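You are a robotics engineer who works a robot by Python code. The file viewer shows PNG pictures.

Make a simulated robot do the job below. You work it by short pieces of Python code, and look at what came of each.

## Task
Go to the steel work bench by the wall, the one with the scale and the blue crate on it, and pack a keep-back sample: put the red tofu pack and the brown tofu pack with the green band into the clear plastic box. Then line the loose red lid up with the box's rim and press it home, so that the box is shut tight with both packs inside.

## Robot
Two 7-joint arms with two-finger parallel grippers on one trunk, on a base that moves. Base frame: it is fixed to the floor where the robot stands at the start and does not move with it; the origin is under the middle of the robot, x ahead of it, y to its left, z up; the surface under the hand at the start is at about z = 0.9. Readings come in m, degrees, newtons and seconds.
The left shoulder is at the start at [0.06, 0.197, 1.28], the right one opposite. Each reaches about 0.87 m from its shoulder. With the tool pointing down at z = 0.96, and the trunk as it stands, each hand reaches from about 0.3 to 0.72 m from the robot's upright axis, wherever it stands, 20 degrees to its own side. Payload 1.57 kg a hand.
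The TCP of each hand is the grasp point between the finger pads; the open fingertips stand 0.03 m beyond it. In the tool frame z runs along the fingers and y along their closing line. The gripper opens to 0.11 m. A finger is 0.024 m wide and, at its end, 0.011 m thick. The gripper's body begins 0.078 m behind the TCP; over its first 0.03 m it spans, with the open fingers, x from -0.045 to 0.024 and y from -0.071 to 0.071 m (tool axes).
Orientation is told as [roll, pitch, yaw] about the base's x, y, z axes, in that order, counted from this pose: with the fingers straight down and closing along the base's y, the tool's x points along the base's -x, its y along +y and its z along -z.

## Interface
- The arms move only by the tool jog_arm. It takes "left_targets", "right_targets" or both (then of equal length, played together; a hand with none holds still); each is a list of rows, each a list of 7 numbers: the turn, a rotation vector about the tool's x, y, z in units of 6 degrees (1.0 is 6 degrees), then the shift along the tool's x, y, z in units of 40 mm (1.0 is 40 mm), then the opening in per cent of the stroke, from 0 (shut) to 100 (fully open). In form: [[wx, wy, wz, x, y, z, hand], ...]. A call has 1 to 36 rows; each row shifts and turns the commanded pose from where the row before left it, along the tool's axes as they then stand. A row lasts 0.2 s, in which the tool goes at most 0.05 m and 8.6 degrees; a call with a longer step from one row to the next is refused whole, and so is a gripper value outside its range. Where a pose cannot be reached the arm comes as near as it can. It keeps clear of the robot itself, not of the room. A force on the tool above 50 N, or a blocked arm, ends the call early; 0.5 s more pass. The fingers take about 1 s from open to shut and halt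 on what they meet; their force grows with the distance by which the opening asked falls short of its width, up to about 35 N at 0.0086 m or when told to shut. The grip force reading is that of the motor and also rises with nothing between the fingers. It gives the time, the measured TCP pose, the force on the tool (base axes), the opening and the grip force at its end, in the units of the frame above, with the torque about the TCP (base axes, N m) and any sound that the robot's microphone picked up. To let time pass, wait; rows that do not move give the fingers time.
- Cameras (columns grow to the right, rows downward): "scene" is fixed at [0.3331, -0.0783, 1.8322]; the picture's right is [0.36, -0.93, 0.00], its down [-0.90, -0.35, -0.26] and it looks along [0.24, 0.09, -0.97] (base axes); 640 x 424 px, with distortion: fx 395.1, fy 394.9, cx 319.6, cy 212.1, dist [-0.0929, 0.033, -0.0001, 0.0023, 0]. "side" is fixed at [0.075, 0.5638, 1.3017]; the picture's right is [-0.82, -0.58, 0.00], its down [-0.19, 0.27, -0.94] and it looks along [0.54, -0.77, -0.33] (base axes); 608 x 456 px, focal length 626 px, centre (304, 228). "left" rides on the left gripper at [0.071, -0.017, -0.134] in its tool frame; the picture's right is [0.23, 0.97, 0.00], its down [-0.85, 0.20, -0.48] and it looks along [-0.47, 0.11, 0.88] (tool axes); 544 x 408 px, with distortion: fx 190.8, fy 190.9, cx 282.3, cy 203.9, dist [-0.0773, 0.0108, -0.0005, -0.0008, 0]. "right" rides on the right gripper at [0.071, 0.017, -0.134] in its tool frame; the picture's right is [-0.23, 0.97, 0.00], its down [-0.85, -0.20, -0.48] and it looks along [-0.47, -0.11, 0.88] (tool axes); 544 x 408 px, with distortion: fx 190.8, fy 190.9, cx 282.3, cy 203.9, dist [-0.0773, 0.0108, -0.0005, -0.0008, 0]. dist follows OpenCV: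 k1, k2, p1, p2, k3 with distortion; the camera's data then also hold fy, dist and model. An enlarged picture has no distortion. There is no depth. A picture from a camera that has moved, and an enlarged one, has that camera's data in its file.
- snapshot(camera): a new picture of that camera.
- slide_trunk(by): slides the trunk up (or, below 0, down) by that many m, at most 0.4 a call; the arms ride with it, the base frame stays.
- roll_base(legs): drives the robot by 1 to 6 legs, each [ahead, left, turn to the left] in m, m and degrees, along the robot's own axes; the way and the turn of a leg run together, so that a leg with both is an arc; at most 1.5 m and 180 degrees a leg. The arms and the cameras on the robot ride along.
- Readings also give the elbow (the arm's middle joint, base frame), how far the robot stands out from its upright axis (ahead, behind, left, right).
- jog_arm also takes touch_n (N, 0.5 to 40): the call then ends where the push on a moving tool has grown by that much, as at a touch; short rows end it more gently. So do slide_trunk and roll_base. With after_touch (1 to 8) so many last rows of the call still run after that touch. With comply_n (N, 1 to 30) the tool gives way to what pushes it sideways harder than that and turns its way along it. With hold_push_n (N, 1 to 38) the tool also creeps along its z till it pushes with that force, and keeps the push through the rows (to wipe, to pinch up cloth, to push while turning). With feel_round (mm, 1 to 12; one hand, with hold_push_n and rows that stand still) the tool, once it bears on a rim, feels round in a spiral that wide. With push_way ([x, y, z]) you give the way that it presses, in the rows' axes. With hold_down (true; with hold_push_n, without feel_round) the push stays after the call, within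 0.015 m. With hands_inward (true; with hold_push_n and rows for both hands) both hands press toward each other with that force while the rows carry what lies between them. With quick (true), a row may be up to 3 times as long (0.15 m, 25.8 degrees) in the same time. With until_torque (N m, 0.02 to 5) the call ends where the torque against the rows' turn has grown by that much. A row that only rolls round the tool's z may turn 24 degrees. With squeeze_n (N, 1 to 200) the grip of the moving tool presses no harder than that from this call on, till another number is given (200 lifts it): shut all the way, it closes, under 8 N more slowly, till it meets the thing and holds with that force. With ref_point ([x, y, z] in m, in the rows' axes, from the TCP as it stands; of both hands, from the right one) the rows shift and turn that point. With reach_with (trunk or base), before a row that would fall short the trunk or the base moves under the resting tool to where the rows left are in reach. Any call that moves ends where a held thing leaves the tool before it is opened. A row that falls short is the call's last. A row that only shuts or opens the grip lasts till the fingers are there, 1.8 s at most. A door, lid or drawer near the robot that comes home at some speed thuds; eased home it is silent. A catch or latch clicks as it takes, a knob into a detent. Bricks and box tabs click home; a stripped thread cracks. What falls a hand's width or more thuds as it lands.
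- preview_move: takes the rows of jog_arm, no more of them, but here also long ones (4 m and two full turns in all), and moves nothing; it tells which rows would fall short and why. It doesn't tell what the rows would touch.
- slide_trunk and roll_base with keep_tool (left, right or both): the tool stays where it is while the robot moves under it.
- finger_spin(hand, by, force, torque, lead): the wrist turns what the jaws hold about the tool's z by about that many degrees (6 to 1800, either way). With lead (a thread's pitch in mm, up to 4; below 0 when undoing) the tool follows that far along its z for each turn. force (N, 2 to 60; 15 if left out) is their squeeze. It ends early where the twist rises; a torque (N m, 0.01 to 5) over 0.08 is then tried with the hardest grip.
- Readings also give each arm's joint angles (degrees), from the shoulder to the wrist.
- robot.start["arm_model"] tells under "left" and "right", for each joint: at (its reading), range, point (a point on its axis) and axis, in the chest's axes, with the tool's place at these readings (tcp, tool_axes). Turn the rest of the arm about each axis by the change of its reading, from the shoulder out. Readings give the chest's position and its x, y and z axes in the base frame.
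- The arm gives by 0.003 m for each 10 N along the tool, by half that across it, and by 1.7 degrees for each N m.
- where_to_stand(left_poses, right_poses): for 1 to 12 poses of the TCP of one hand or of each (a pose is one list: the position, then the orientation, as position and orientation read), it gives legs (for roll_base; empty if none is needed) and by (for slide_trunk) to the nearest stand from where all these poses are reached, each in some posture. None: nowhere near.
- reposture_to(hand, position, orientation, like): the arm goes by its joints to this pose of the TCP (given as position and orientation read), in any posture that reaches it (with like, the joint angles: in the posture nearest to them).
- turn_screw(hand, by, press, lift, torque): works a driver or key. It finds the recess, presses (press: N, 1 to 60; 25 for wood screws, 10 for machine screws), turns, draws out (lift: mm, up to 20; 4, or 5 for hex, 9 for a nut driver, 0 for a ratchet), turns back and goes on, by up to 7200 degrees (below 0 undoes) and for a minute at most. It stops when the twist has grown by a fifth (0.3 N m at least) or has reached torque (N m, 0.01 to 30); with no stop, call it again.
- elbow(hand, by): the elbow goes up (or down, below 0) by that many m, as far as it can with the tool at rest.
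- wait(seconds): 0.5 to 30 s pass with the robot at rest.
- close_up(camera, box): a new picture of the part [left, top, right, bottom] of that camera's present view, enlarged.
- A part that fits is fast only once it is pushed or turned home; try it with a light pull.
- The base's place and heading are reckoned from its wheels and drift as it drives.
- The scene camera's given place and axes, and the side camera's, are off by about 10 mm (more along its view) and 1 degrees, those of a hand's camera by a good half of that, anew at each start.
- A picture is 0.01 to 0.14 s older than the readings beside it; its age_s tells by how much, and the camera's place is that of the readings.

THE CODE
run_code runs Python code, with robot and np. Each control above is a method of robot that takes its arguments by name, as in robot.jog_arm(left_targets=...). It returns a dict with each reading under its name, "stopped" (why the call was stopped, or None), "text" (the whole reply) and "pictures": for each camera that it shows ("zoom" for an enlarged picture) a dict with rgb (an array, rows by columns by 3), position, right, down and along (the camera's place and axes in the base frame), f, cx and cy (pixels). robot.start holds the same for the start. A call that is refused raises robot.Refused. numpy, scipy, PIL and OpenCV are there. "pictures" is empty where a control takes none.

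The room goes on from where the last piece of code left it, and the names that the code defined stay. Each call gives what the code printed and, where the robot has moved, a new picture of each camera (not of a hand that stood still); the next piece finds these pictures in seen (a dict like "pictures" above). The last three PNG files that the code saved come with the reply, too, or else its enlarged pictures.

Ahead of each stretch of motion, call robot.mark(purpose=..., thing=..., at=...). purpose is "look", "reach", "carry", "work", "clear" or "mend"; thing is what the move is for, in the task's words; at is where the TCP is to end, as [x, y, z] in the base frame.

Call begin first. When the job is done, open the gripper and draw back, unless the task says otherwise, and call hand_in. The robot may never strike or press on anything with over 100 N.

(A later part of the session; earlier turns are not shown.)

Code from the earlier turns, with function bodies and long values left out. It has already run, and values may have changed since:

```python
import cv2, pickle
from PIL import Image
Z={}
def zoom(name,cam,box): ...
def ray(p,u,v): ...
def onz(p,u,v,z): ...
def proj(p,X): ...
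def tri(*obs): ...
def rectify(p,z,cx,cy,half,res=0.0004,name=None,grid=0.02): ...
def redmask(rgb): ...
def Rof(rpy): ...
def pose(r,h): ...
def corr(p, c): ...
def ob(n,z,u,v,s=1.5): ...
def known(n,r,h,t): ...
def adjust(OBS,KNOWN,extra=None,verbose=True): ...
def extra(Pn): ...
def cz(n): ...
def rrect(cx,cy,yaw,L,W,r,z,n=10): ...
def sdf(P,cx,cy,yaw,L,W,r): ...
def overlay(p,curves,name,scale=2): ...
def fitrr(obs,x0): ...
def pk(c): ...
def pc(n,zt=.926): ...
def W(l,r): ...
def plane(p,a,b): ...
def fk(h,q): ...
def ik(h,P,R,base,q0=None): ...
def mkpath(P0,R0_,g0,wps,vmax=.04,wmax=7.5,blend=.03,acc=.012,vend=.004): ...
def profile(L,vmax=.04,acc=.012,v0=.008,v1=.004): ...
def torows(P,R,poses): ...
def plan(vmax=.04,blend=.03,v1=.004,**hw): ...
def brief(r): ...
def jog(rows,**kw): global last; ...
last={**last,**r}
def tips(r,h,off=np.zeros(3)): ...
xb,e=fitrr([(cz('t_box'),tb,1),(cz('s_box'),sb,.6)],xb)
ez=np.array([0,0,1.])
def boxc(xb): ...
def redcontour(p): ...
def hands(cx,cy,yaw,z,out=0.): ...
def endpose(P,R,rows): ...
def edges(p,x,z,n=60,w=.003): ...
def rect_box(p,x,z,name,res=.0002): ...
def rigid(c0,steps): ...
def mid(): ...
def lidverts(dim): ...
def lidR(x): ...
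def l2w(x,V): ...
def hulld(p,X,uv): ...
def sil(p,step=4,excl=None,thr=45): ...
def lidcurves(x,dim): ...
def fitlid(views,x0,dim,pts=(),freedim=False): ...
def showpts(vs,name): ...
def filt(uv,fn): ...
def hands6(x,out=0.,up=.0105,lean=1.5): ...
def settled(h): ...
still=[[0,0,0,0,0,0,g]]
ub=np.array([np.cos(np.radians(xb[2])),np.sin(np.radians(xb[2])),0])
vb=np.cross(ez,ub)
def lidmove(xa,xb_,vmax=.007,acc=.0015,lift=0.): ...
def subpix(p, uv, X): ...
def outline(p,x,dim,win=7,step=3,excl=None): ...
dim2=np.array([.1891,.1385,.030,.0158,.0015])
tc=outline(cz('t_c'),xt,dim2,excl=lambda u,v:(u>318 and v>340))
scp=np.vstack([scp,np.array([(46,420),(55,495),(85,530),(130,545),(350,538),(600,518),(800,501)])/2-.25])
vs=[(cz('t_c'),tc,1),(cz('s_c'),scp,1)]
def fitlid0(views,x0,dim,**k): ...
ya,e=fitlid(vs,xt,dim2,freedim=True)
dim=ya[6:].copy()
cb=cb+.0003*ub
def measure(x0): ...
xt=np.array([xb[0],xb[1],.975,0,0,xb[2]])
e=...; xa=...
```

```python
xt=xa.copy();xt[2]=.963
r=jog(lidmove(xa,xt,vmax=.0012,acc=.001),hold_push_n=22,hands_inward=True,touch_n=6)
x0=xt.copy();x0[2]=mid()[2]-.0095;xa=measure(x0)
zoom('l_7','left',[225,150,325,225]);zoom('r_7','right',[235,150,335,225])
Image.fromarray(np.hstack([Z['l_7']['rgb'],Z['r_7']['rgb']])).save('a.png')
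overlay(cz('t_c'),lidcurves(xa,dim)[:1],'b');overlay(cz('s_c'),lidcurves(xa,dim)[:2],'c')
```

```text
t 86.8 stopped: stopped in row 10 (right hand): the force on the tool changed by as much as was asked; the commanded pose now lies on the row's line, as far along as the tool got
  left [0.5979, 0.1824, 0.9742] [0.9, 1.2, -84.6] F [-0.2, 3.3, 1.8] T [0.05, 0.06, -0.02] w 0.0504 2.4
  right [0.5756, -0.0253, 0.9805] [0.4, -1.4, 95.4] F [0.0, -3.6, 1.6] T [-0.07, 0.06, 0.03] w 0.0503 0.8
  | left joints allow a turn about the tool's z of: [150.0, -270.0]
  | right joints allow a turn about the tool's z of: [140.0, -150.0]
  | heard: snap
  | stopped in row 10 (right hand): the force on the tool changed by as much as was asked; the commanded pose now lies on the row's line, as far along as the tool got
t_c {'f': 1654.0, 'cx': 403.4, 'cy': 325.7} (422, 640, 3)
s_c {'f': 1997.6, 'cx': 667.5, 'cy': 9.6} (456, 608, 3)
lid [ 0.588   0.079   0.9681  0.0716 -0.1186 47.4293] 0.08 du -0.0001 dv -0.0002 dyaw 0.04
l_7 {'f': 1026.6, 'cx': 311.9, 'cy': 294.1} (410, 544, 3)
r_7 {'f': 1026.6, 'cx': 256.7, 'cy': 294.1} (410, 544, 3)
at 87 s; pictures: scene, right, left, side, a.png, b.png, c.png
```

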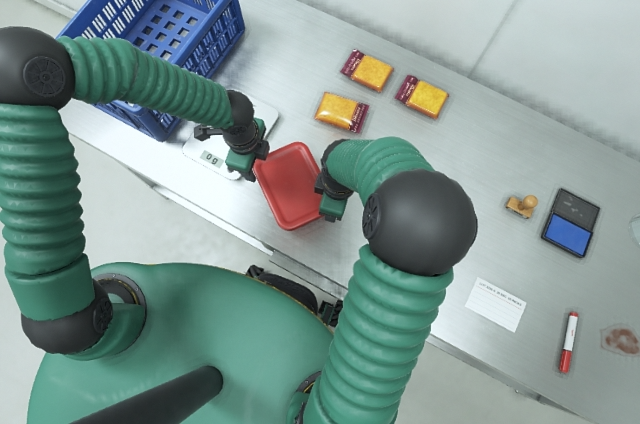

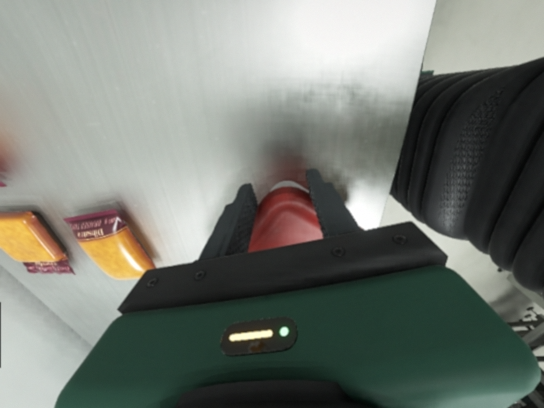

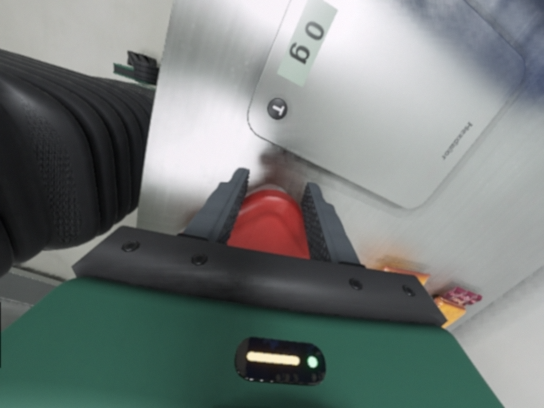

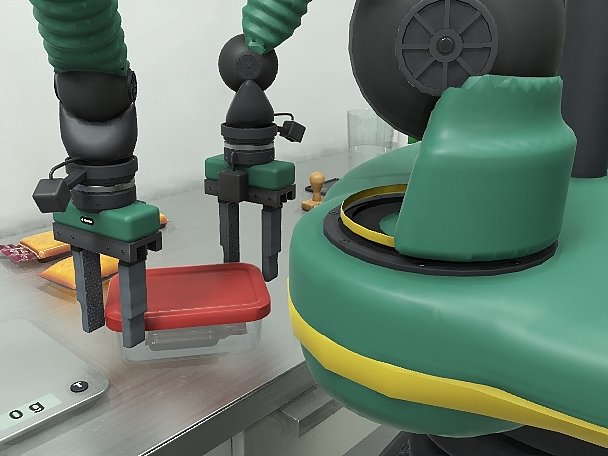

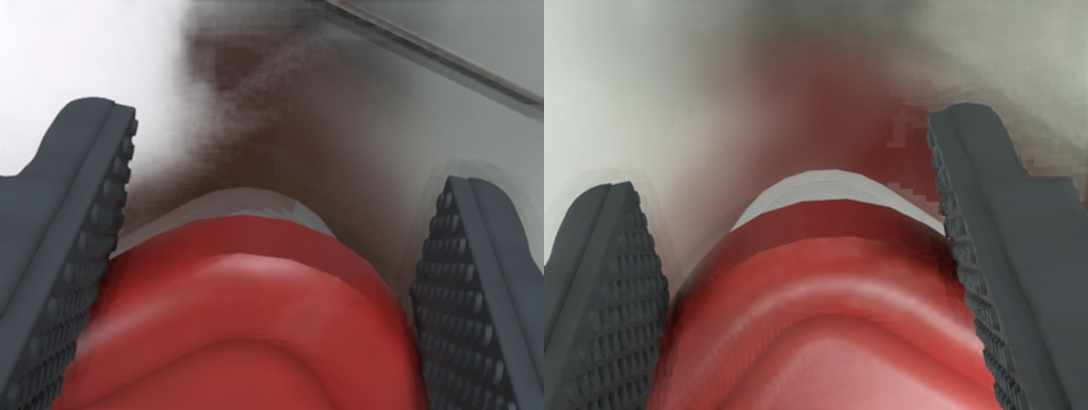

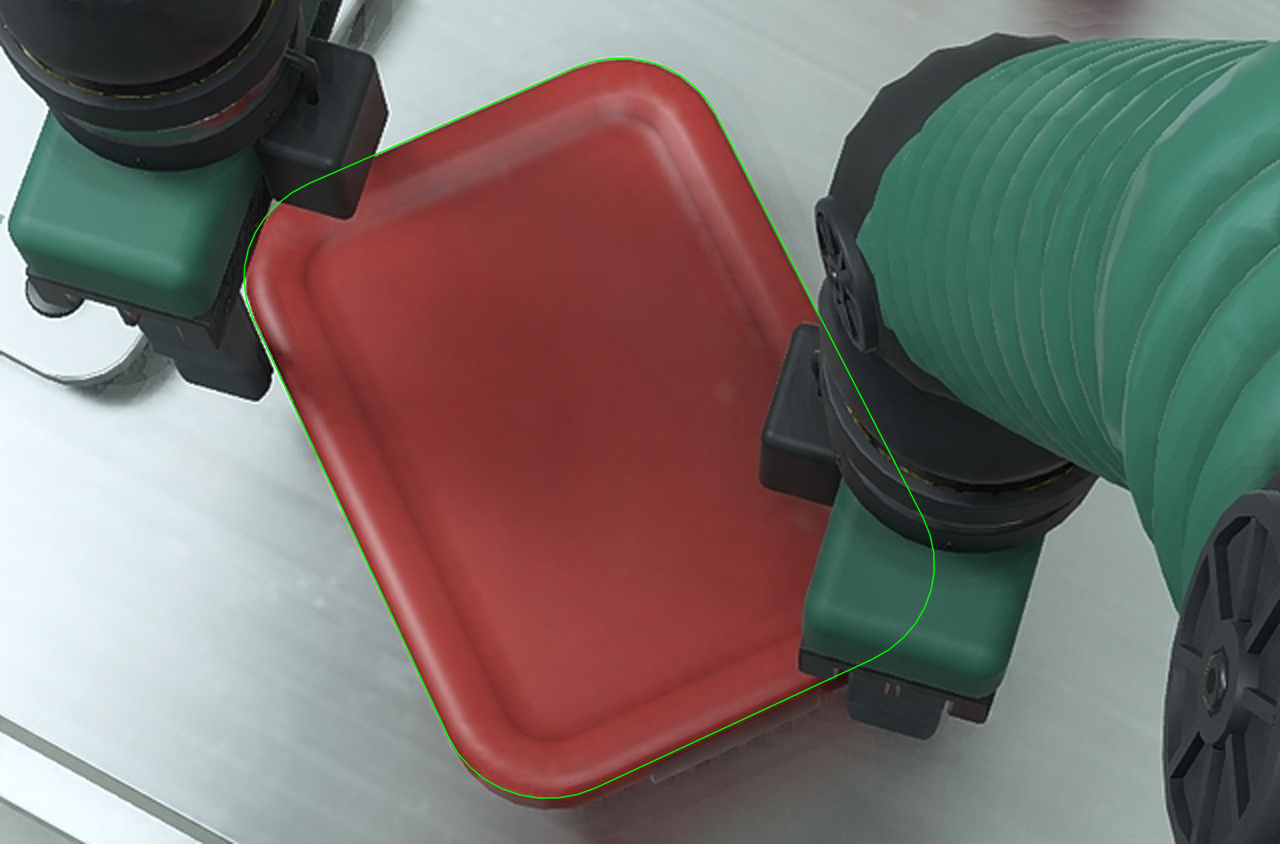

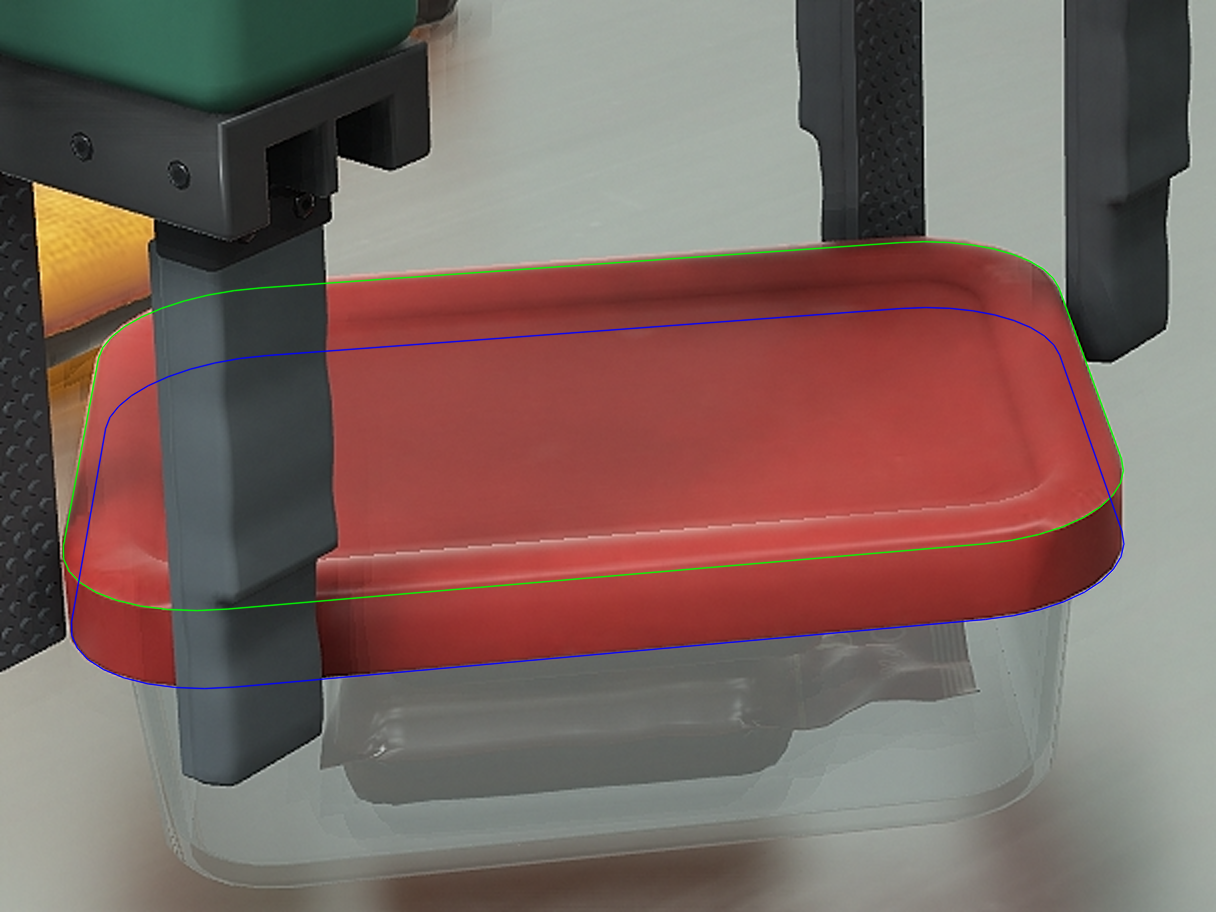

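```python
Q=lidR(np.r_[xa[:3],0,0,xa[5]]);cl=np.array([xa[0],xa[1],0])
W_={}
for h,s,ps in(('left',1,-135),('right',-1,45)):
    P,R=pose(last,h);Rv=Q@Rof([0,0,ps]);out=s*Q@np.array([.81,.58,0]);top=cl+s*Q@np.array([.064,.039,0])
    W_[h]=[(P+.005*out+.003*ez,R,None),((P+.005*out)*[1,1,0]+1.012*ez,Rv,None),(top+1.012*ez,Rv,None),(top+1.0015*ez,Rv,None)]
rows=plan(vmax=.012,blend=.006,v1=.002,**W_)
pv=robot.preview_move(**rows)['text'];print(len(rows['left_targets']),pv)
if pv.startswith('every row'):
    robot.mark(purpose='reach',thing='red lid',at=list(W_['right'][-1][0]))
    r=jog(rows)
    xa0=measure(xa)
    robot.mark(purpose='work',thing='red lid',at=list(W_['right'][-1][0]-.004*ez))
    r=jog({'left_targets':still*3,'right_targets':still*3},hold_push_n=6)
    r=jog({'left_targets':still*6,'right_targets':still*6},hold_push_n=22)
    xa1=measure(xa)
```

```text
9 every row is in reach
t 89.5 stopped: None
  left [0.6035, 0.1522, 1.0007] [0.2, -0.2, -87.5] F [0.0, -0.4, 0.2] T [0.01, -0.02, -0.03] w 0.0496 0.1
  right [0.5754, 0.0063, 1.0022] [0.0, -0.4, 92.4] F [-0.1, -0.5, 0.4] T [0.0, -0.03, 0.01] w 0.0498 0.0
  | left joints allow a turn about the tool's z of: [150.0, -260.0]
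  | right joints allow a turn about the tool's z of: [100.0, -150.0]
t_c {'f': 1654.0, 'cx': 403.4, 'cy': 325.7} (422, 640, 3)
s_c {'f': 1997.6, 'cx': 667.5, 'cy': 9.6} (456, 608, 3)
lid [ 0.5884  0.0795  0.9685  0.0985 -0.0725 47.1724] 0.1 du 0.0006 dv -0.0001 dyaw -0.22
t 90.5 stopped: None
  left [0.6044, 0.1508, 0.9969] [0.1, -0.2, -87.5] F [0.3, -0.4, 7.2] T [0.05, 0.2, -0.02] w 0.0495 0.1
  right [0.5744, 0.0045, 0.9977] [0.0, -0.3, 92.4] F [0.0, 0.9, 3.2] T [-0.04, 0.01, -0.05] w 0.0497 0.0
  | left joints allow a turn about the tool's z of: [150.0, -260.0]
  | right joints allow a turn about the tool's z of: [100.0, -150.0]
t 91.9 stopped: None
  left [0.6042, 0.1507, 0.9967] [0.2, 0.0, -87.5] F [2.1, 1.2, 22.2] T [0.12, 0.31, 0.01] w 0.0495 0.2
  right [0.5741, 0.0046, 0.9974] [-0.1, -0.2, 92.4] F [1.5, -0.6, 21.6] T [-0.22, 0.15, 0.01] w 0.0497 0.0
  | left joints allow a turn about the tool's z of: [150.0, -260.0]
  | right joints allow a turn about the tool's z of: [100.0, -160.0]
t_c {'f': 1654.0, 'cx': 403.4, 'cy': 325.7} (422, 640, 3)
s_c {'f': 1997.6, 'cx': 667.5, 'cy': 9.6} (456, 608, 3)
lid [ 0.5882  0.0795  0.9683  0.0483 -0.1326 47.1521] 0.1 du 0.0004 dv 0.0001 dyaw -0.24
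at 92 s; pictures: scene, right, left, side, t_c.png, s_c.png
```

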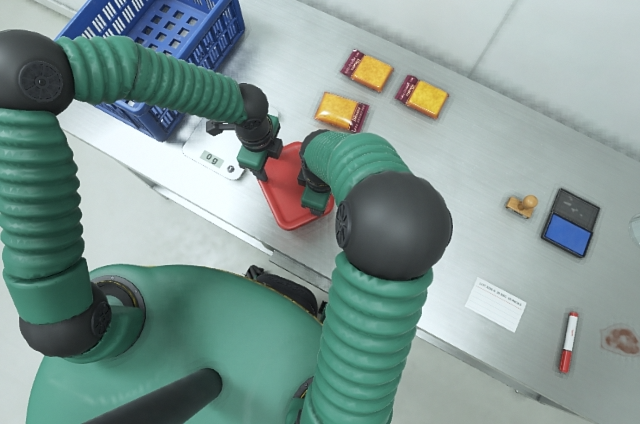

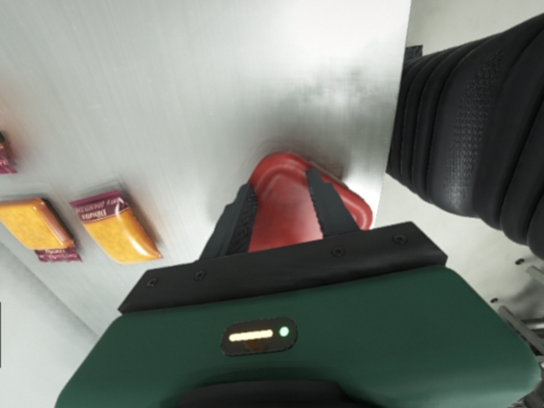

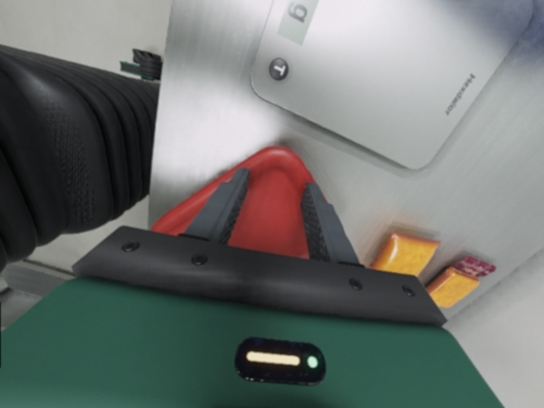

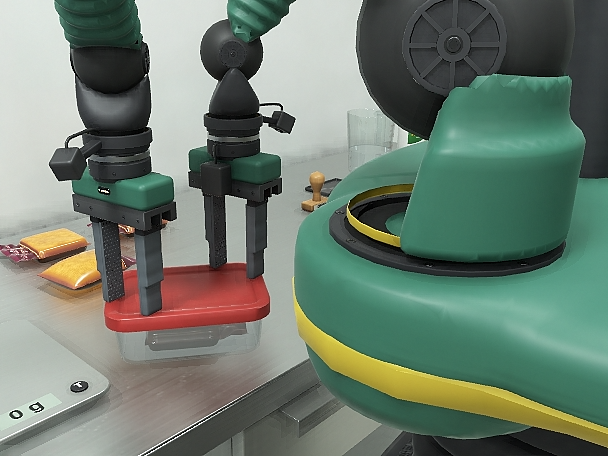

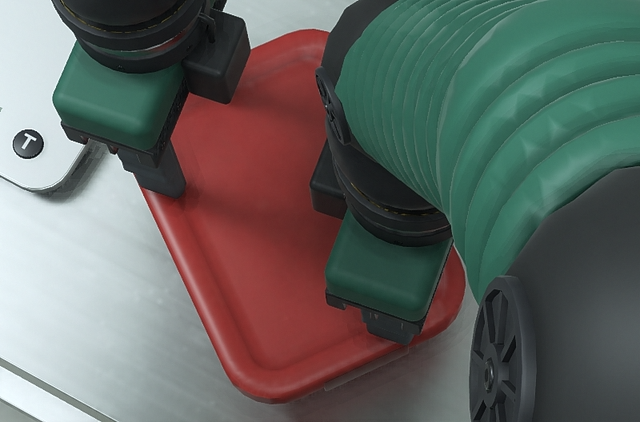

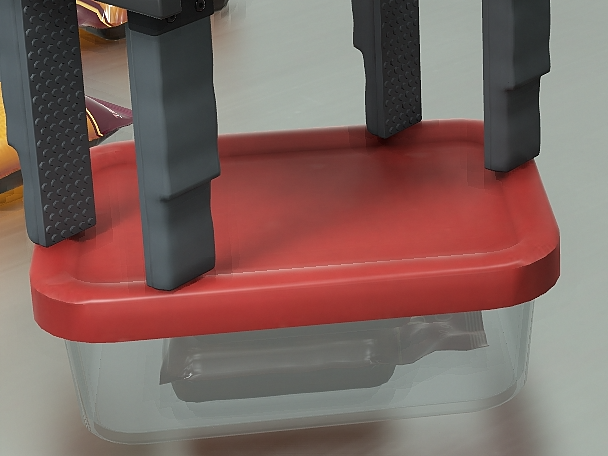

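```python
Pl,Rl=pose(last,'left');Pr_,Rr_=pose(last,'right')
rows=plan(left=[(Pl+.045*ez,Rl,.05),([.57,.25,1.13],Rl,.11)],right=[(Pr_+.045*ez,Rr_,.05),([.53,-.16,1.13],Rr_,.11)],blend=.02)
pv=robot.preview_move(**rows)['text'];print(pv)
if pv.startswith('every row'):
    robot.mark(purpose='clear',thing='red lid',at=[.53,-.16,1.13])
    r=jog(rows)
    xa2=measure(xa)
    zoom('t_end','scene',[250,150,350,240]);zoom('s_end','side',[95,250,285,375]);zoom('l_end','left',[170,170,330,290])
```

```text
every row is in reach
t 94.2 stopped: None
  left [0.5694, 0.2504, 1.1203] [0.3, -0.2, -87.8] F [0.0, 0.4, 0.3] T [0.01, 0.0, -0.03] w 0.1088 0.0
  right [0.5305, -0.161, 1.1215] [-0.2, -0.6, 92.6] F [0.7, 0.3, 0.0] T [0.02, 0.03, 0.0] w 0.1084 0.1
  | left joints allow a turn about the tool's z of: [140.0, -260.0]
  | right joints allow a turn about the tool's z of: [270.0, -140.0]
t_c {'f': 1654.0, 'cx': 403.4, 'cy': 325.7} (422, 640, 3)
s_c {'f': 1997.6, 'cx': 667.5, 'cy': 9.6} (456, 608, 3)
lid [ 0.5882  0.0795  0.9685  0.1315 -0.1106 47.2667] 0.09 du 0.0004 dv 0.0001 dyaw -0.12
t_end {'f': 1844.2, 'cx': 412.5, 'cy': 291.5} (422, 640, 3)
s_end {'f': 2004.6, 'cx': 668.8, 'cy': -42.4} (456, 608, 3)
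l_end {'f': 625.7, 'cx': 383.9, 'cy': 114.4} (410, 544, 3)
at 94 s; pictures: scene, right, left, side, t_end.png, s_end.png, l_end.png
```

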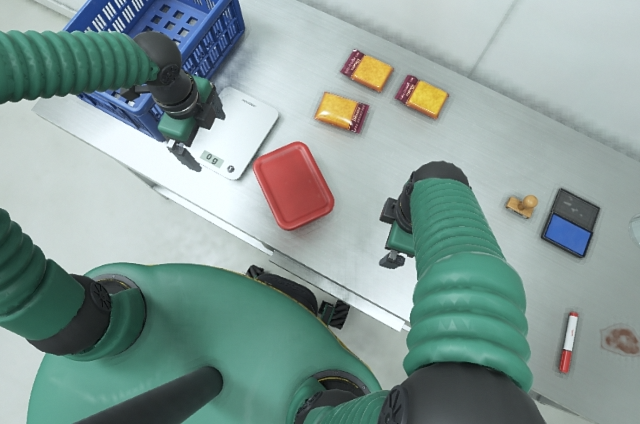

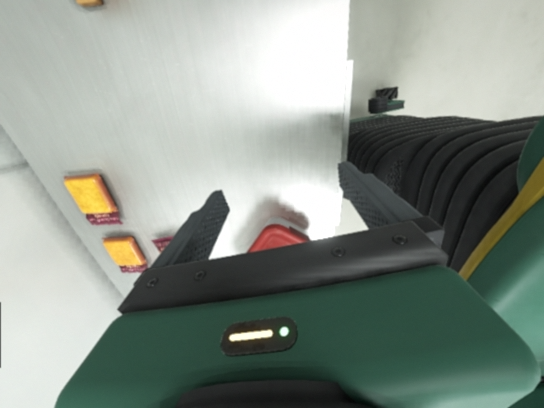

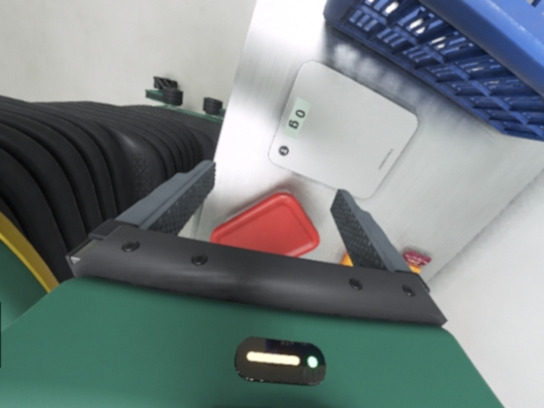

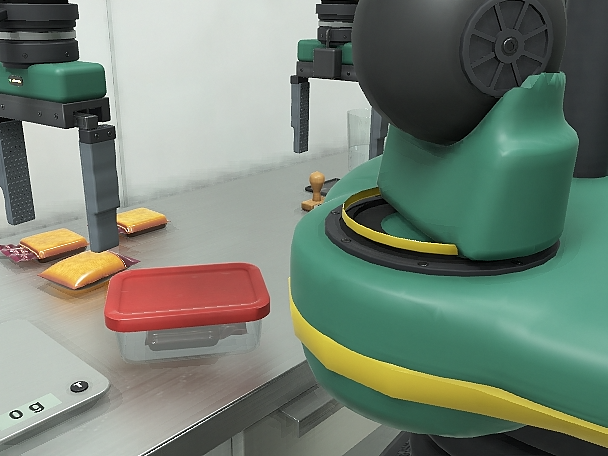

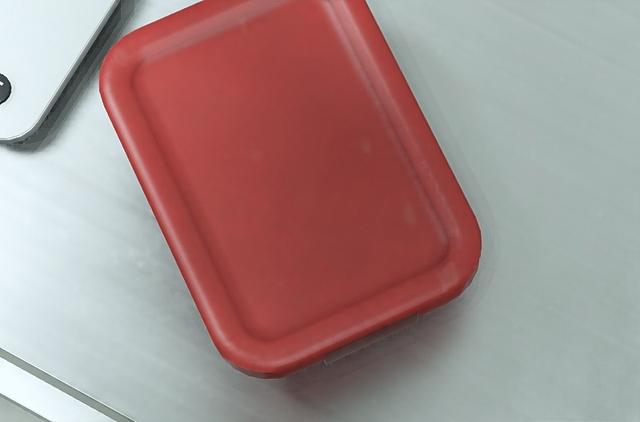

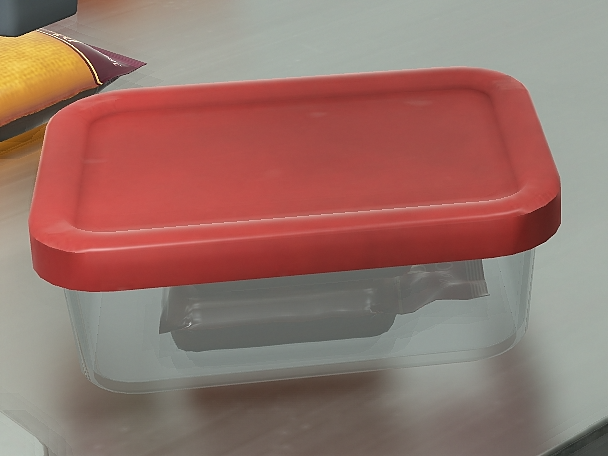

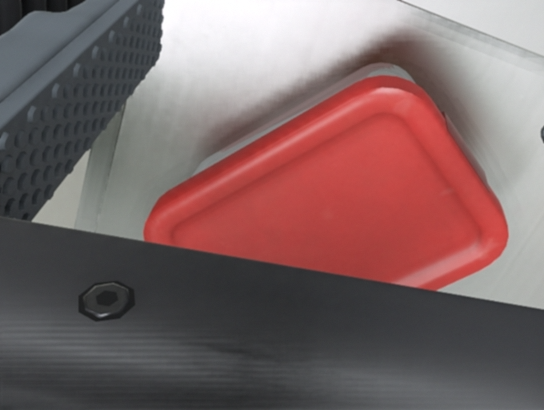

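```python
zoom('t_tab','scene',[270,190,350,243]);zoom('r_tab','right',[235,195,335,270]);zoom('l_tab','left',[265,180,345,240])
overlay(cz('t_tab'),lidcurves(xa2,dim)[1:],'a');overlay(cz('l_tab'),lidcurves(xa2,dim)[1:],'b');overlay(cz('r_tab'),lidcurves(xa2,dim)[1:],'c')
```

```text
t_tab {'f': 3143.1, 'cx': 396.5, 'cy': 175.9} (422, 640, 3)
r_tab {'f': 1022.8, 'cx': 256.8, 'cy': 48.5} (410, 544, 3)
l_tab {'f': 1284.8, 'cx': 116.7, 'cy': 163.1} (410, 544, 3)
at 94 s; pictures: a.png, b.png, c.png
```

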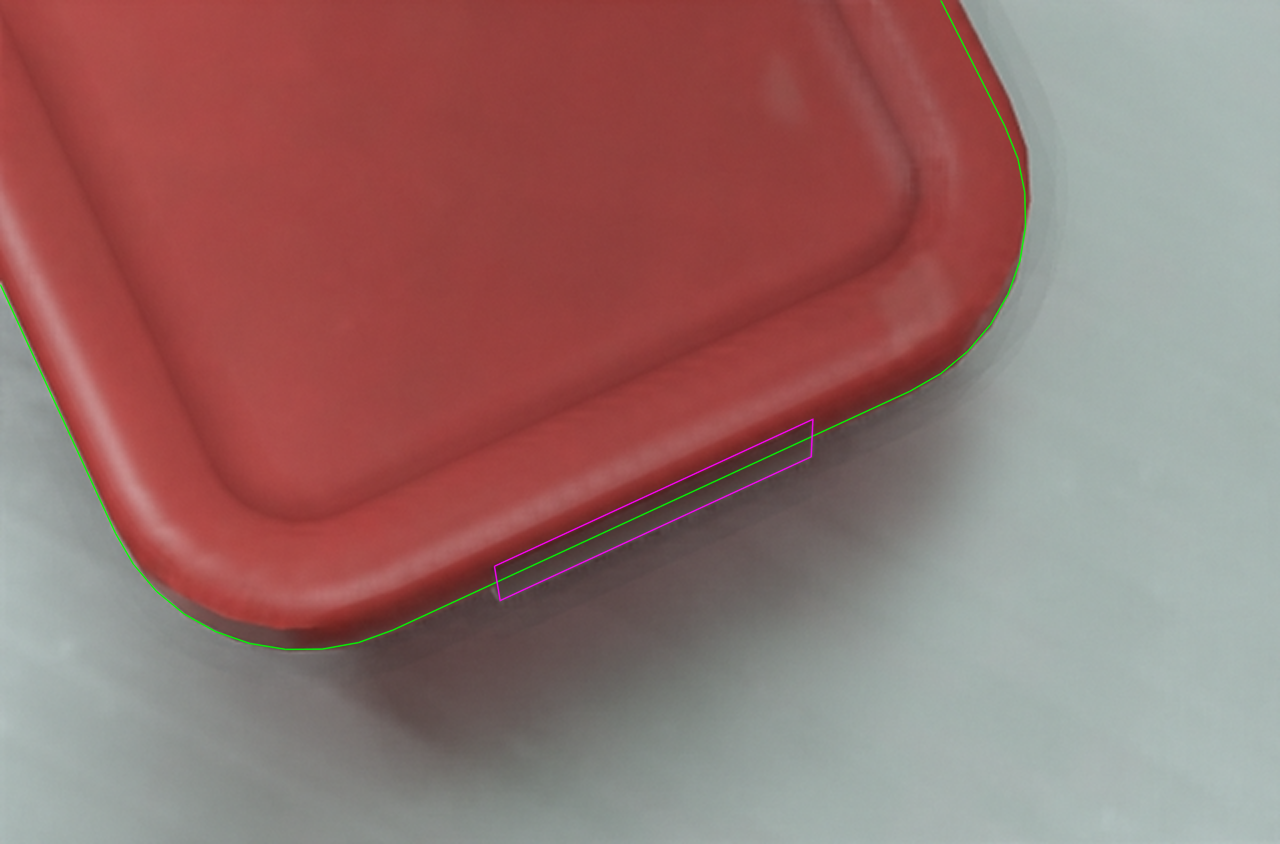

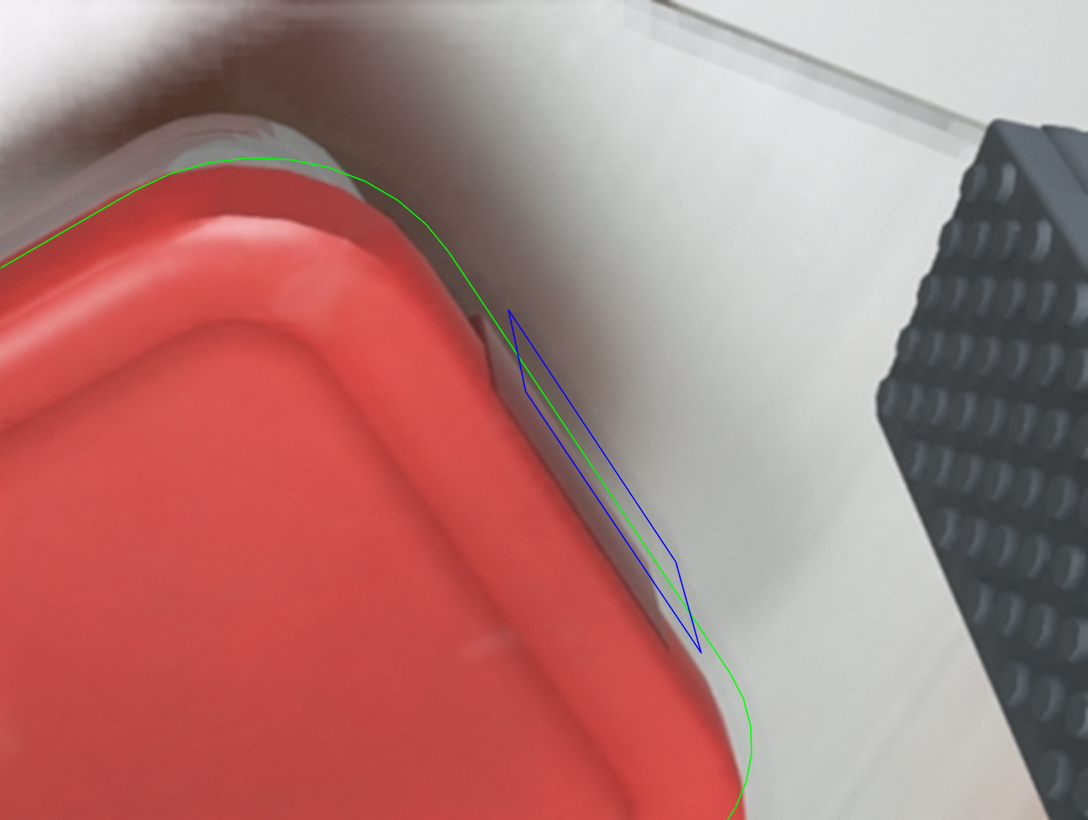

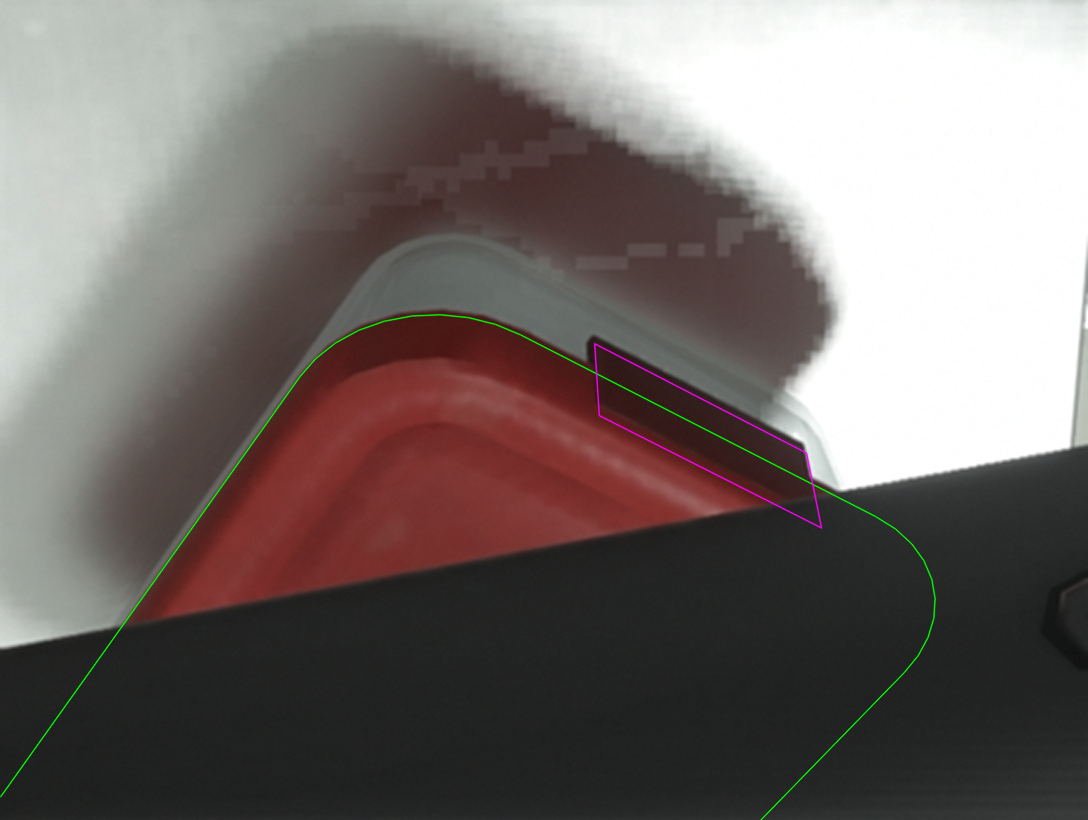

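Request:
hand_in()

```text
Handed in.
```

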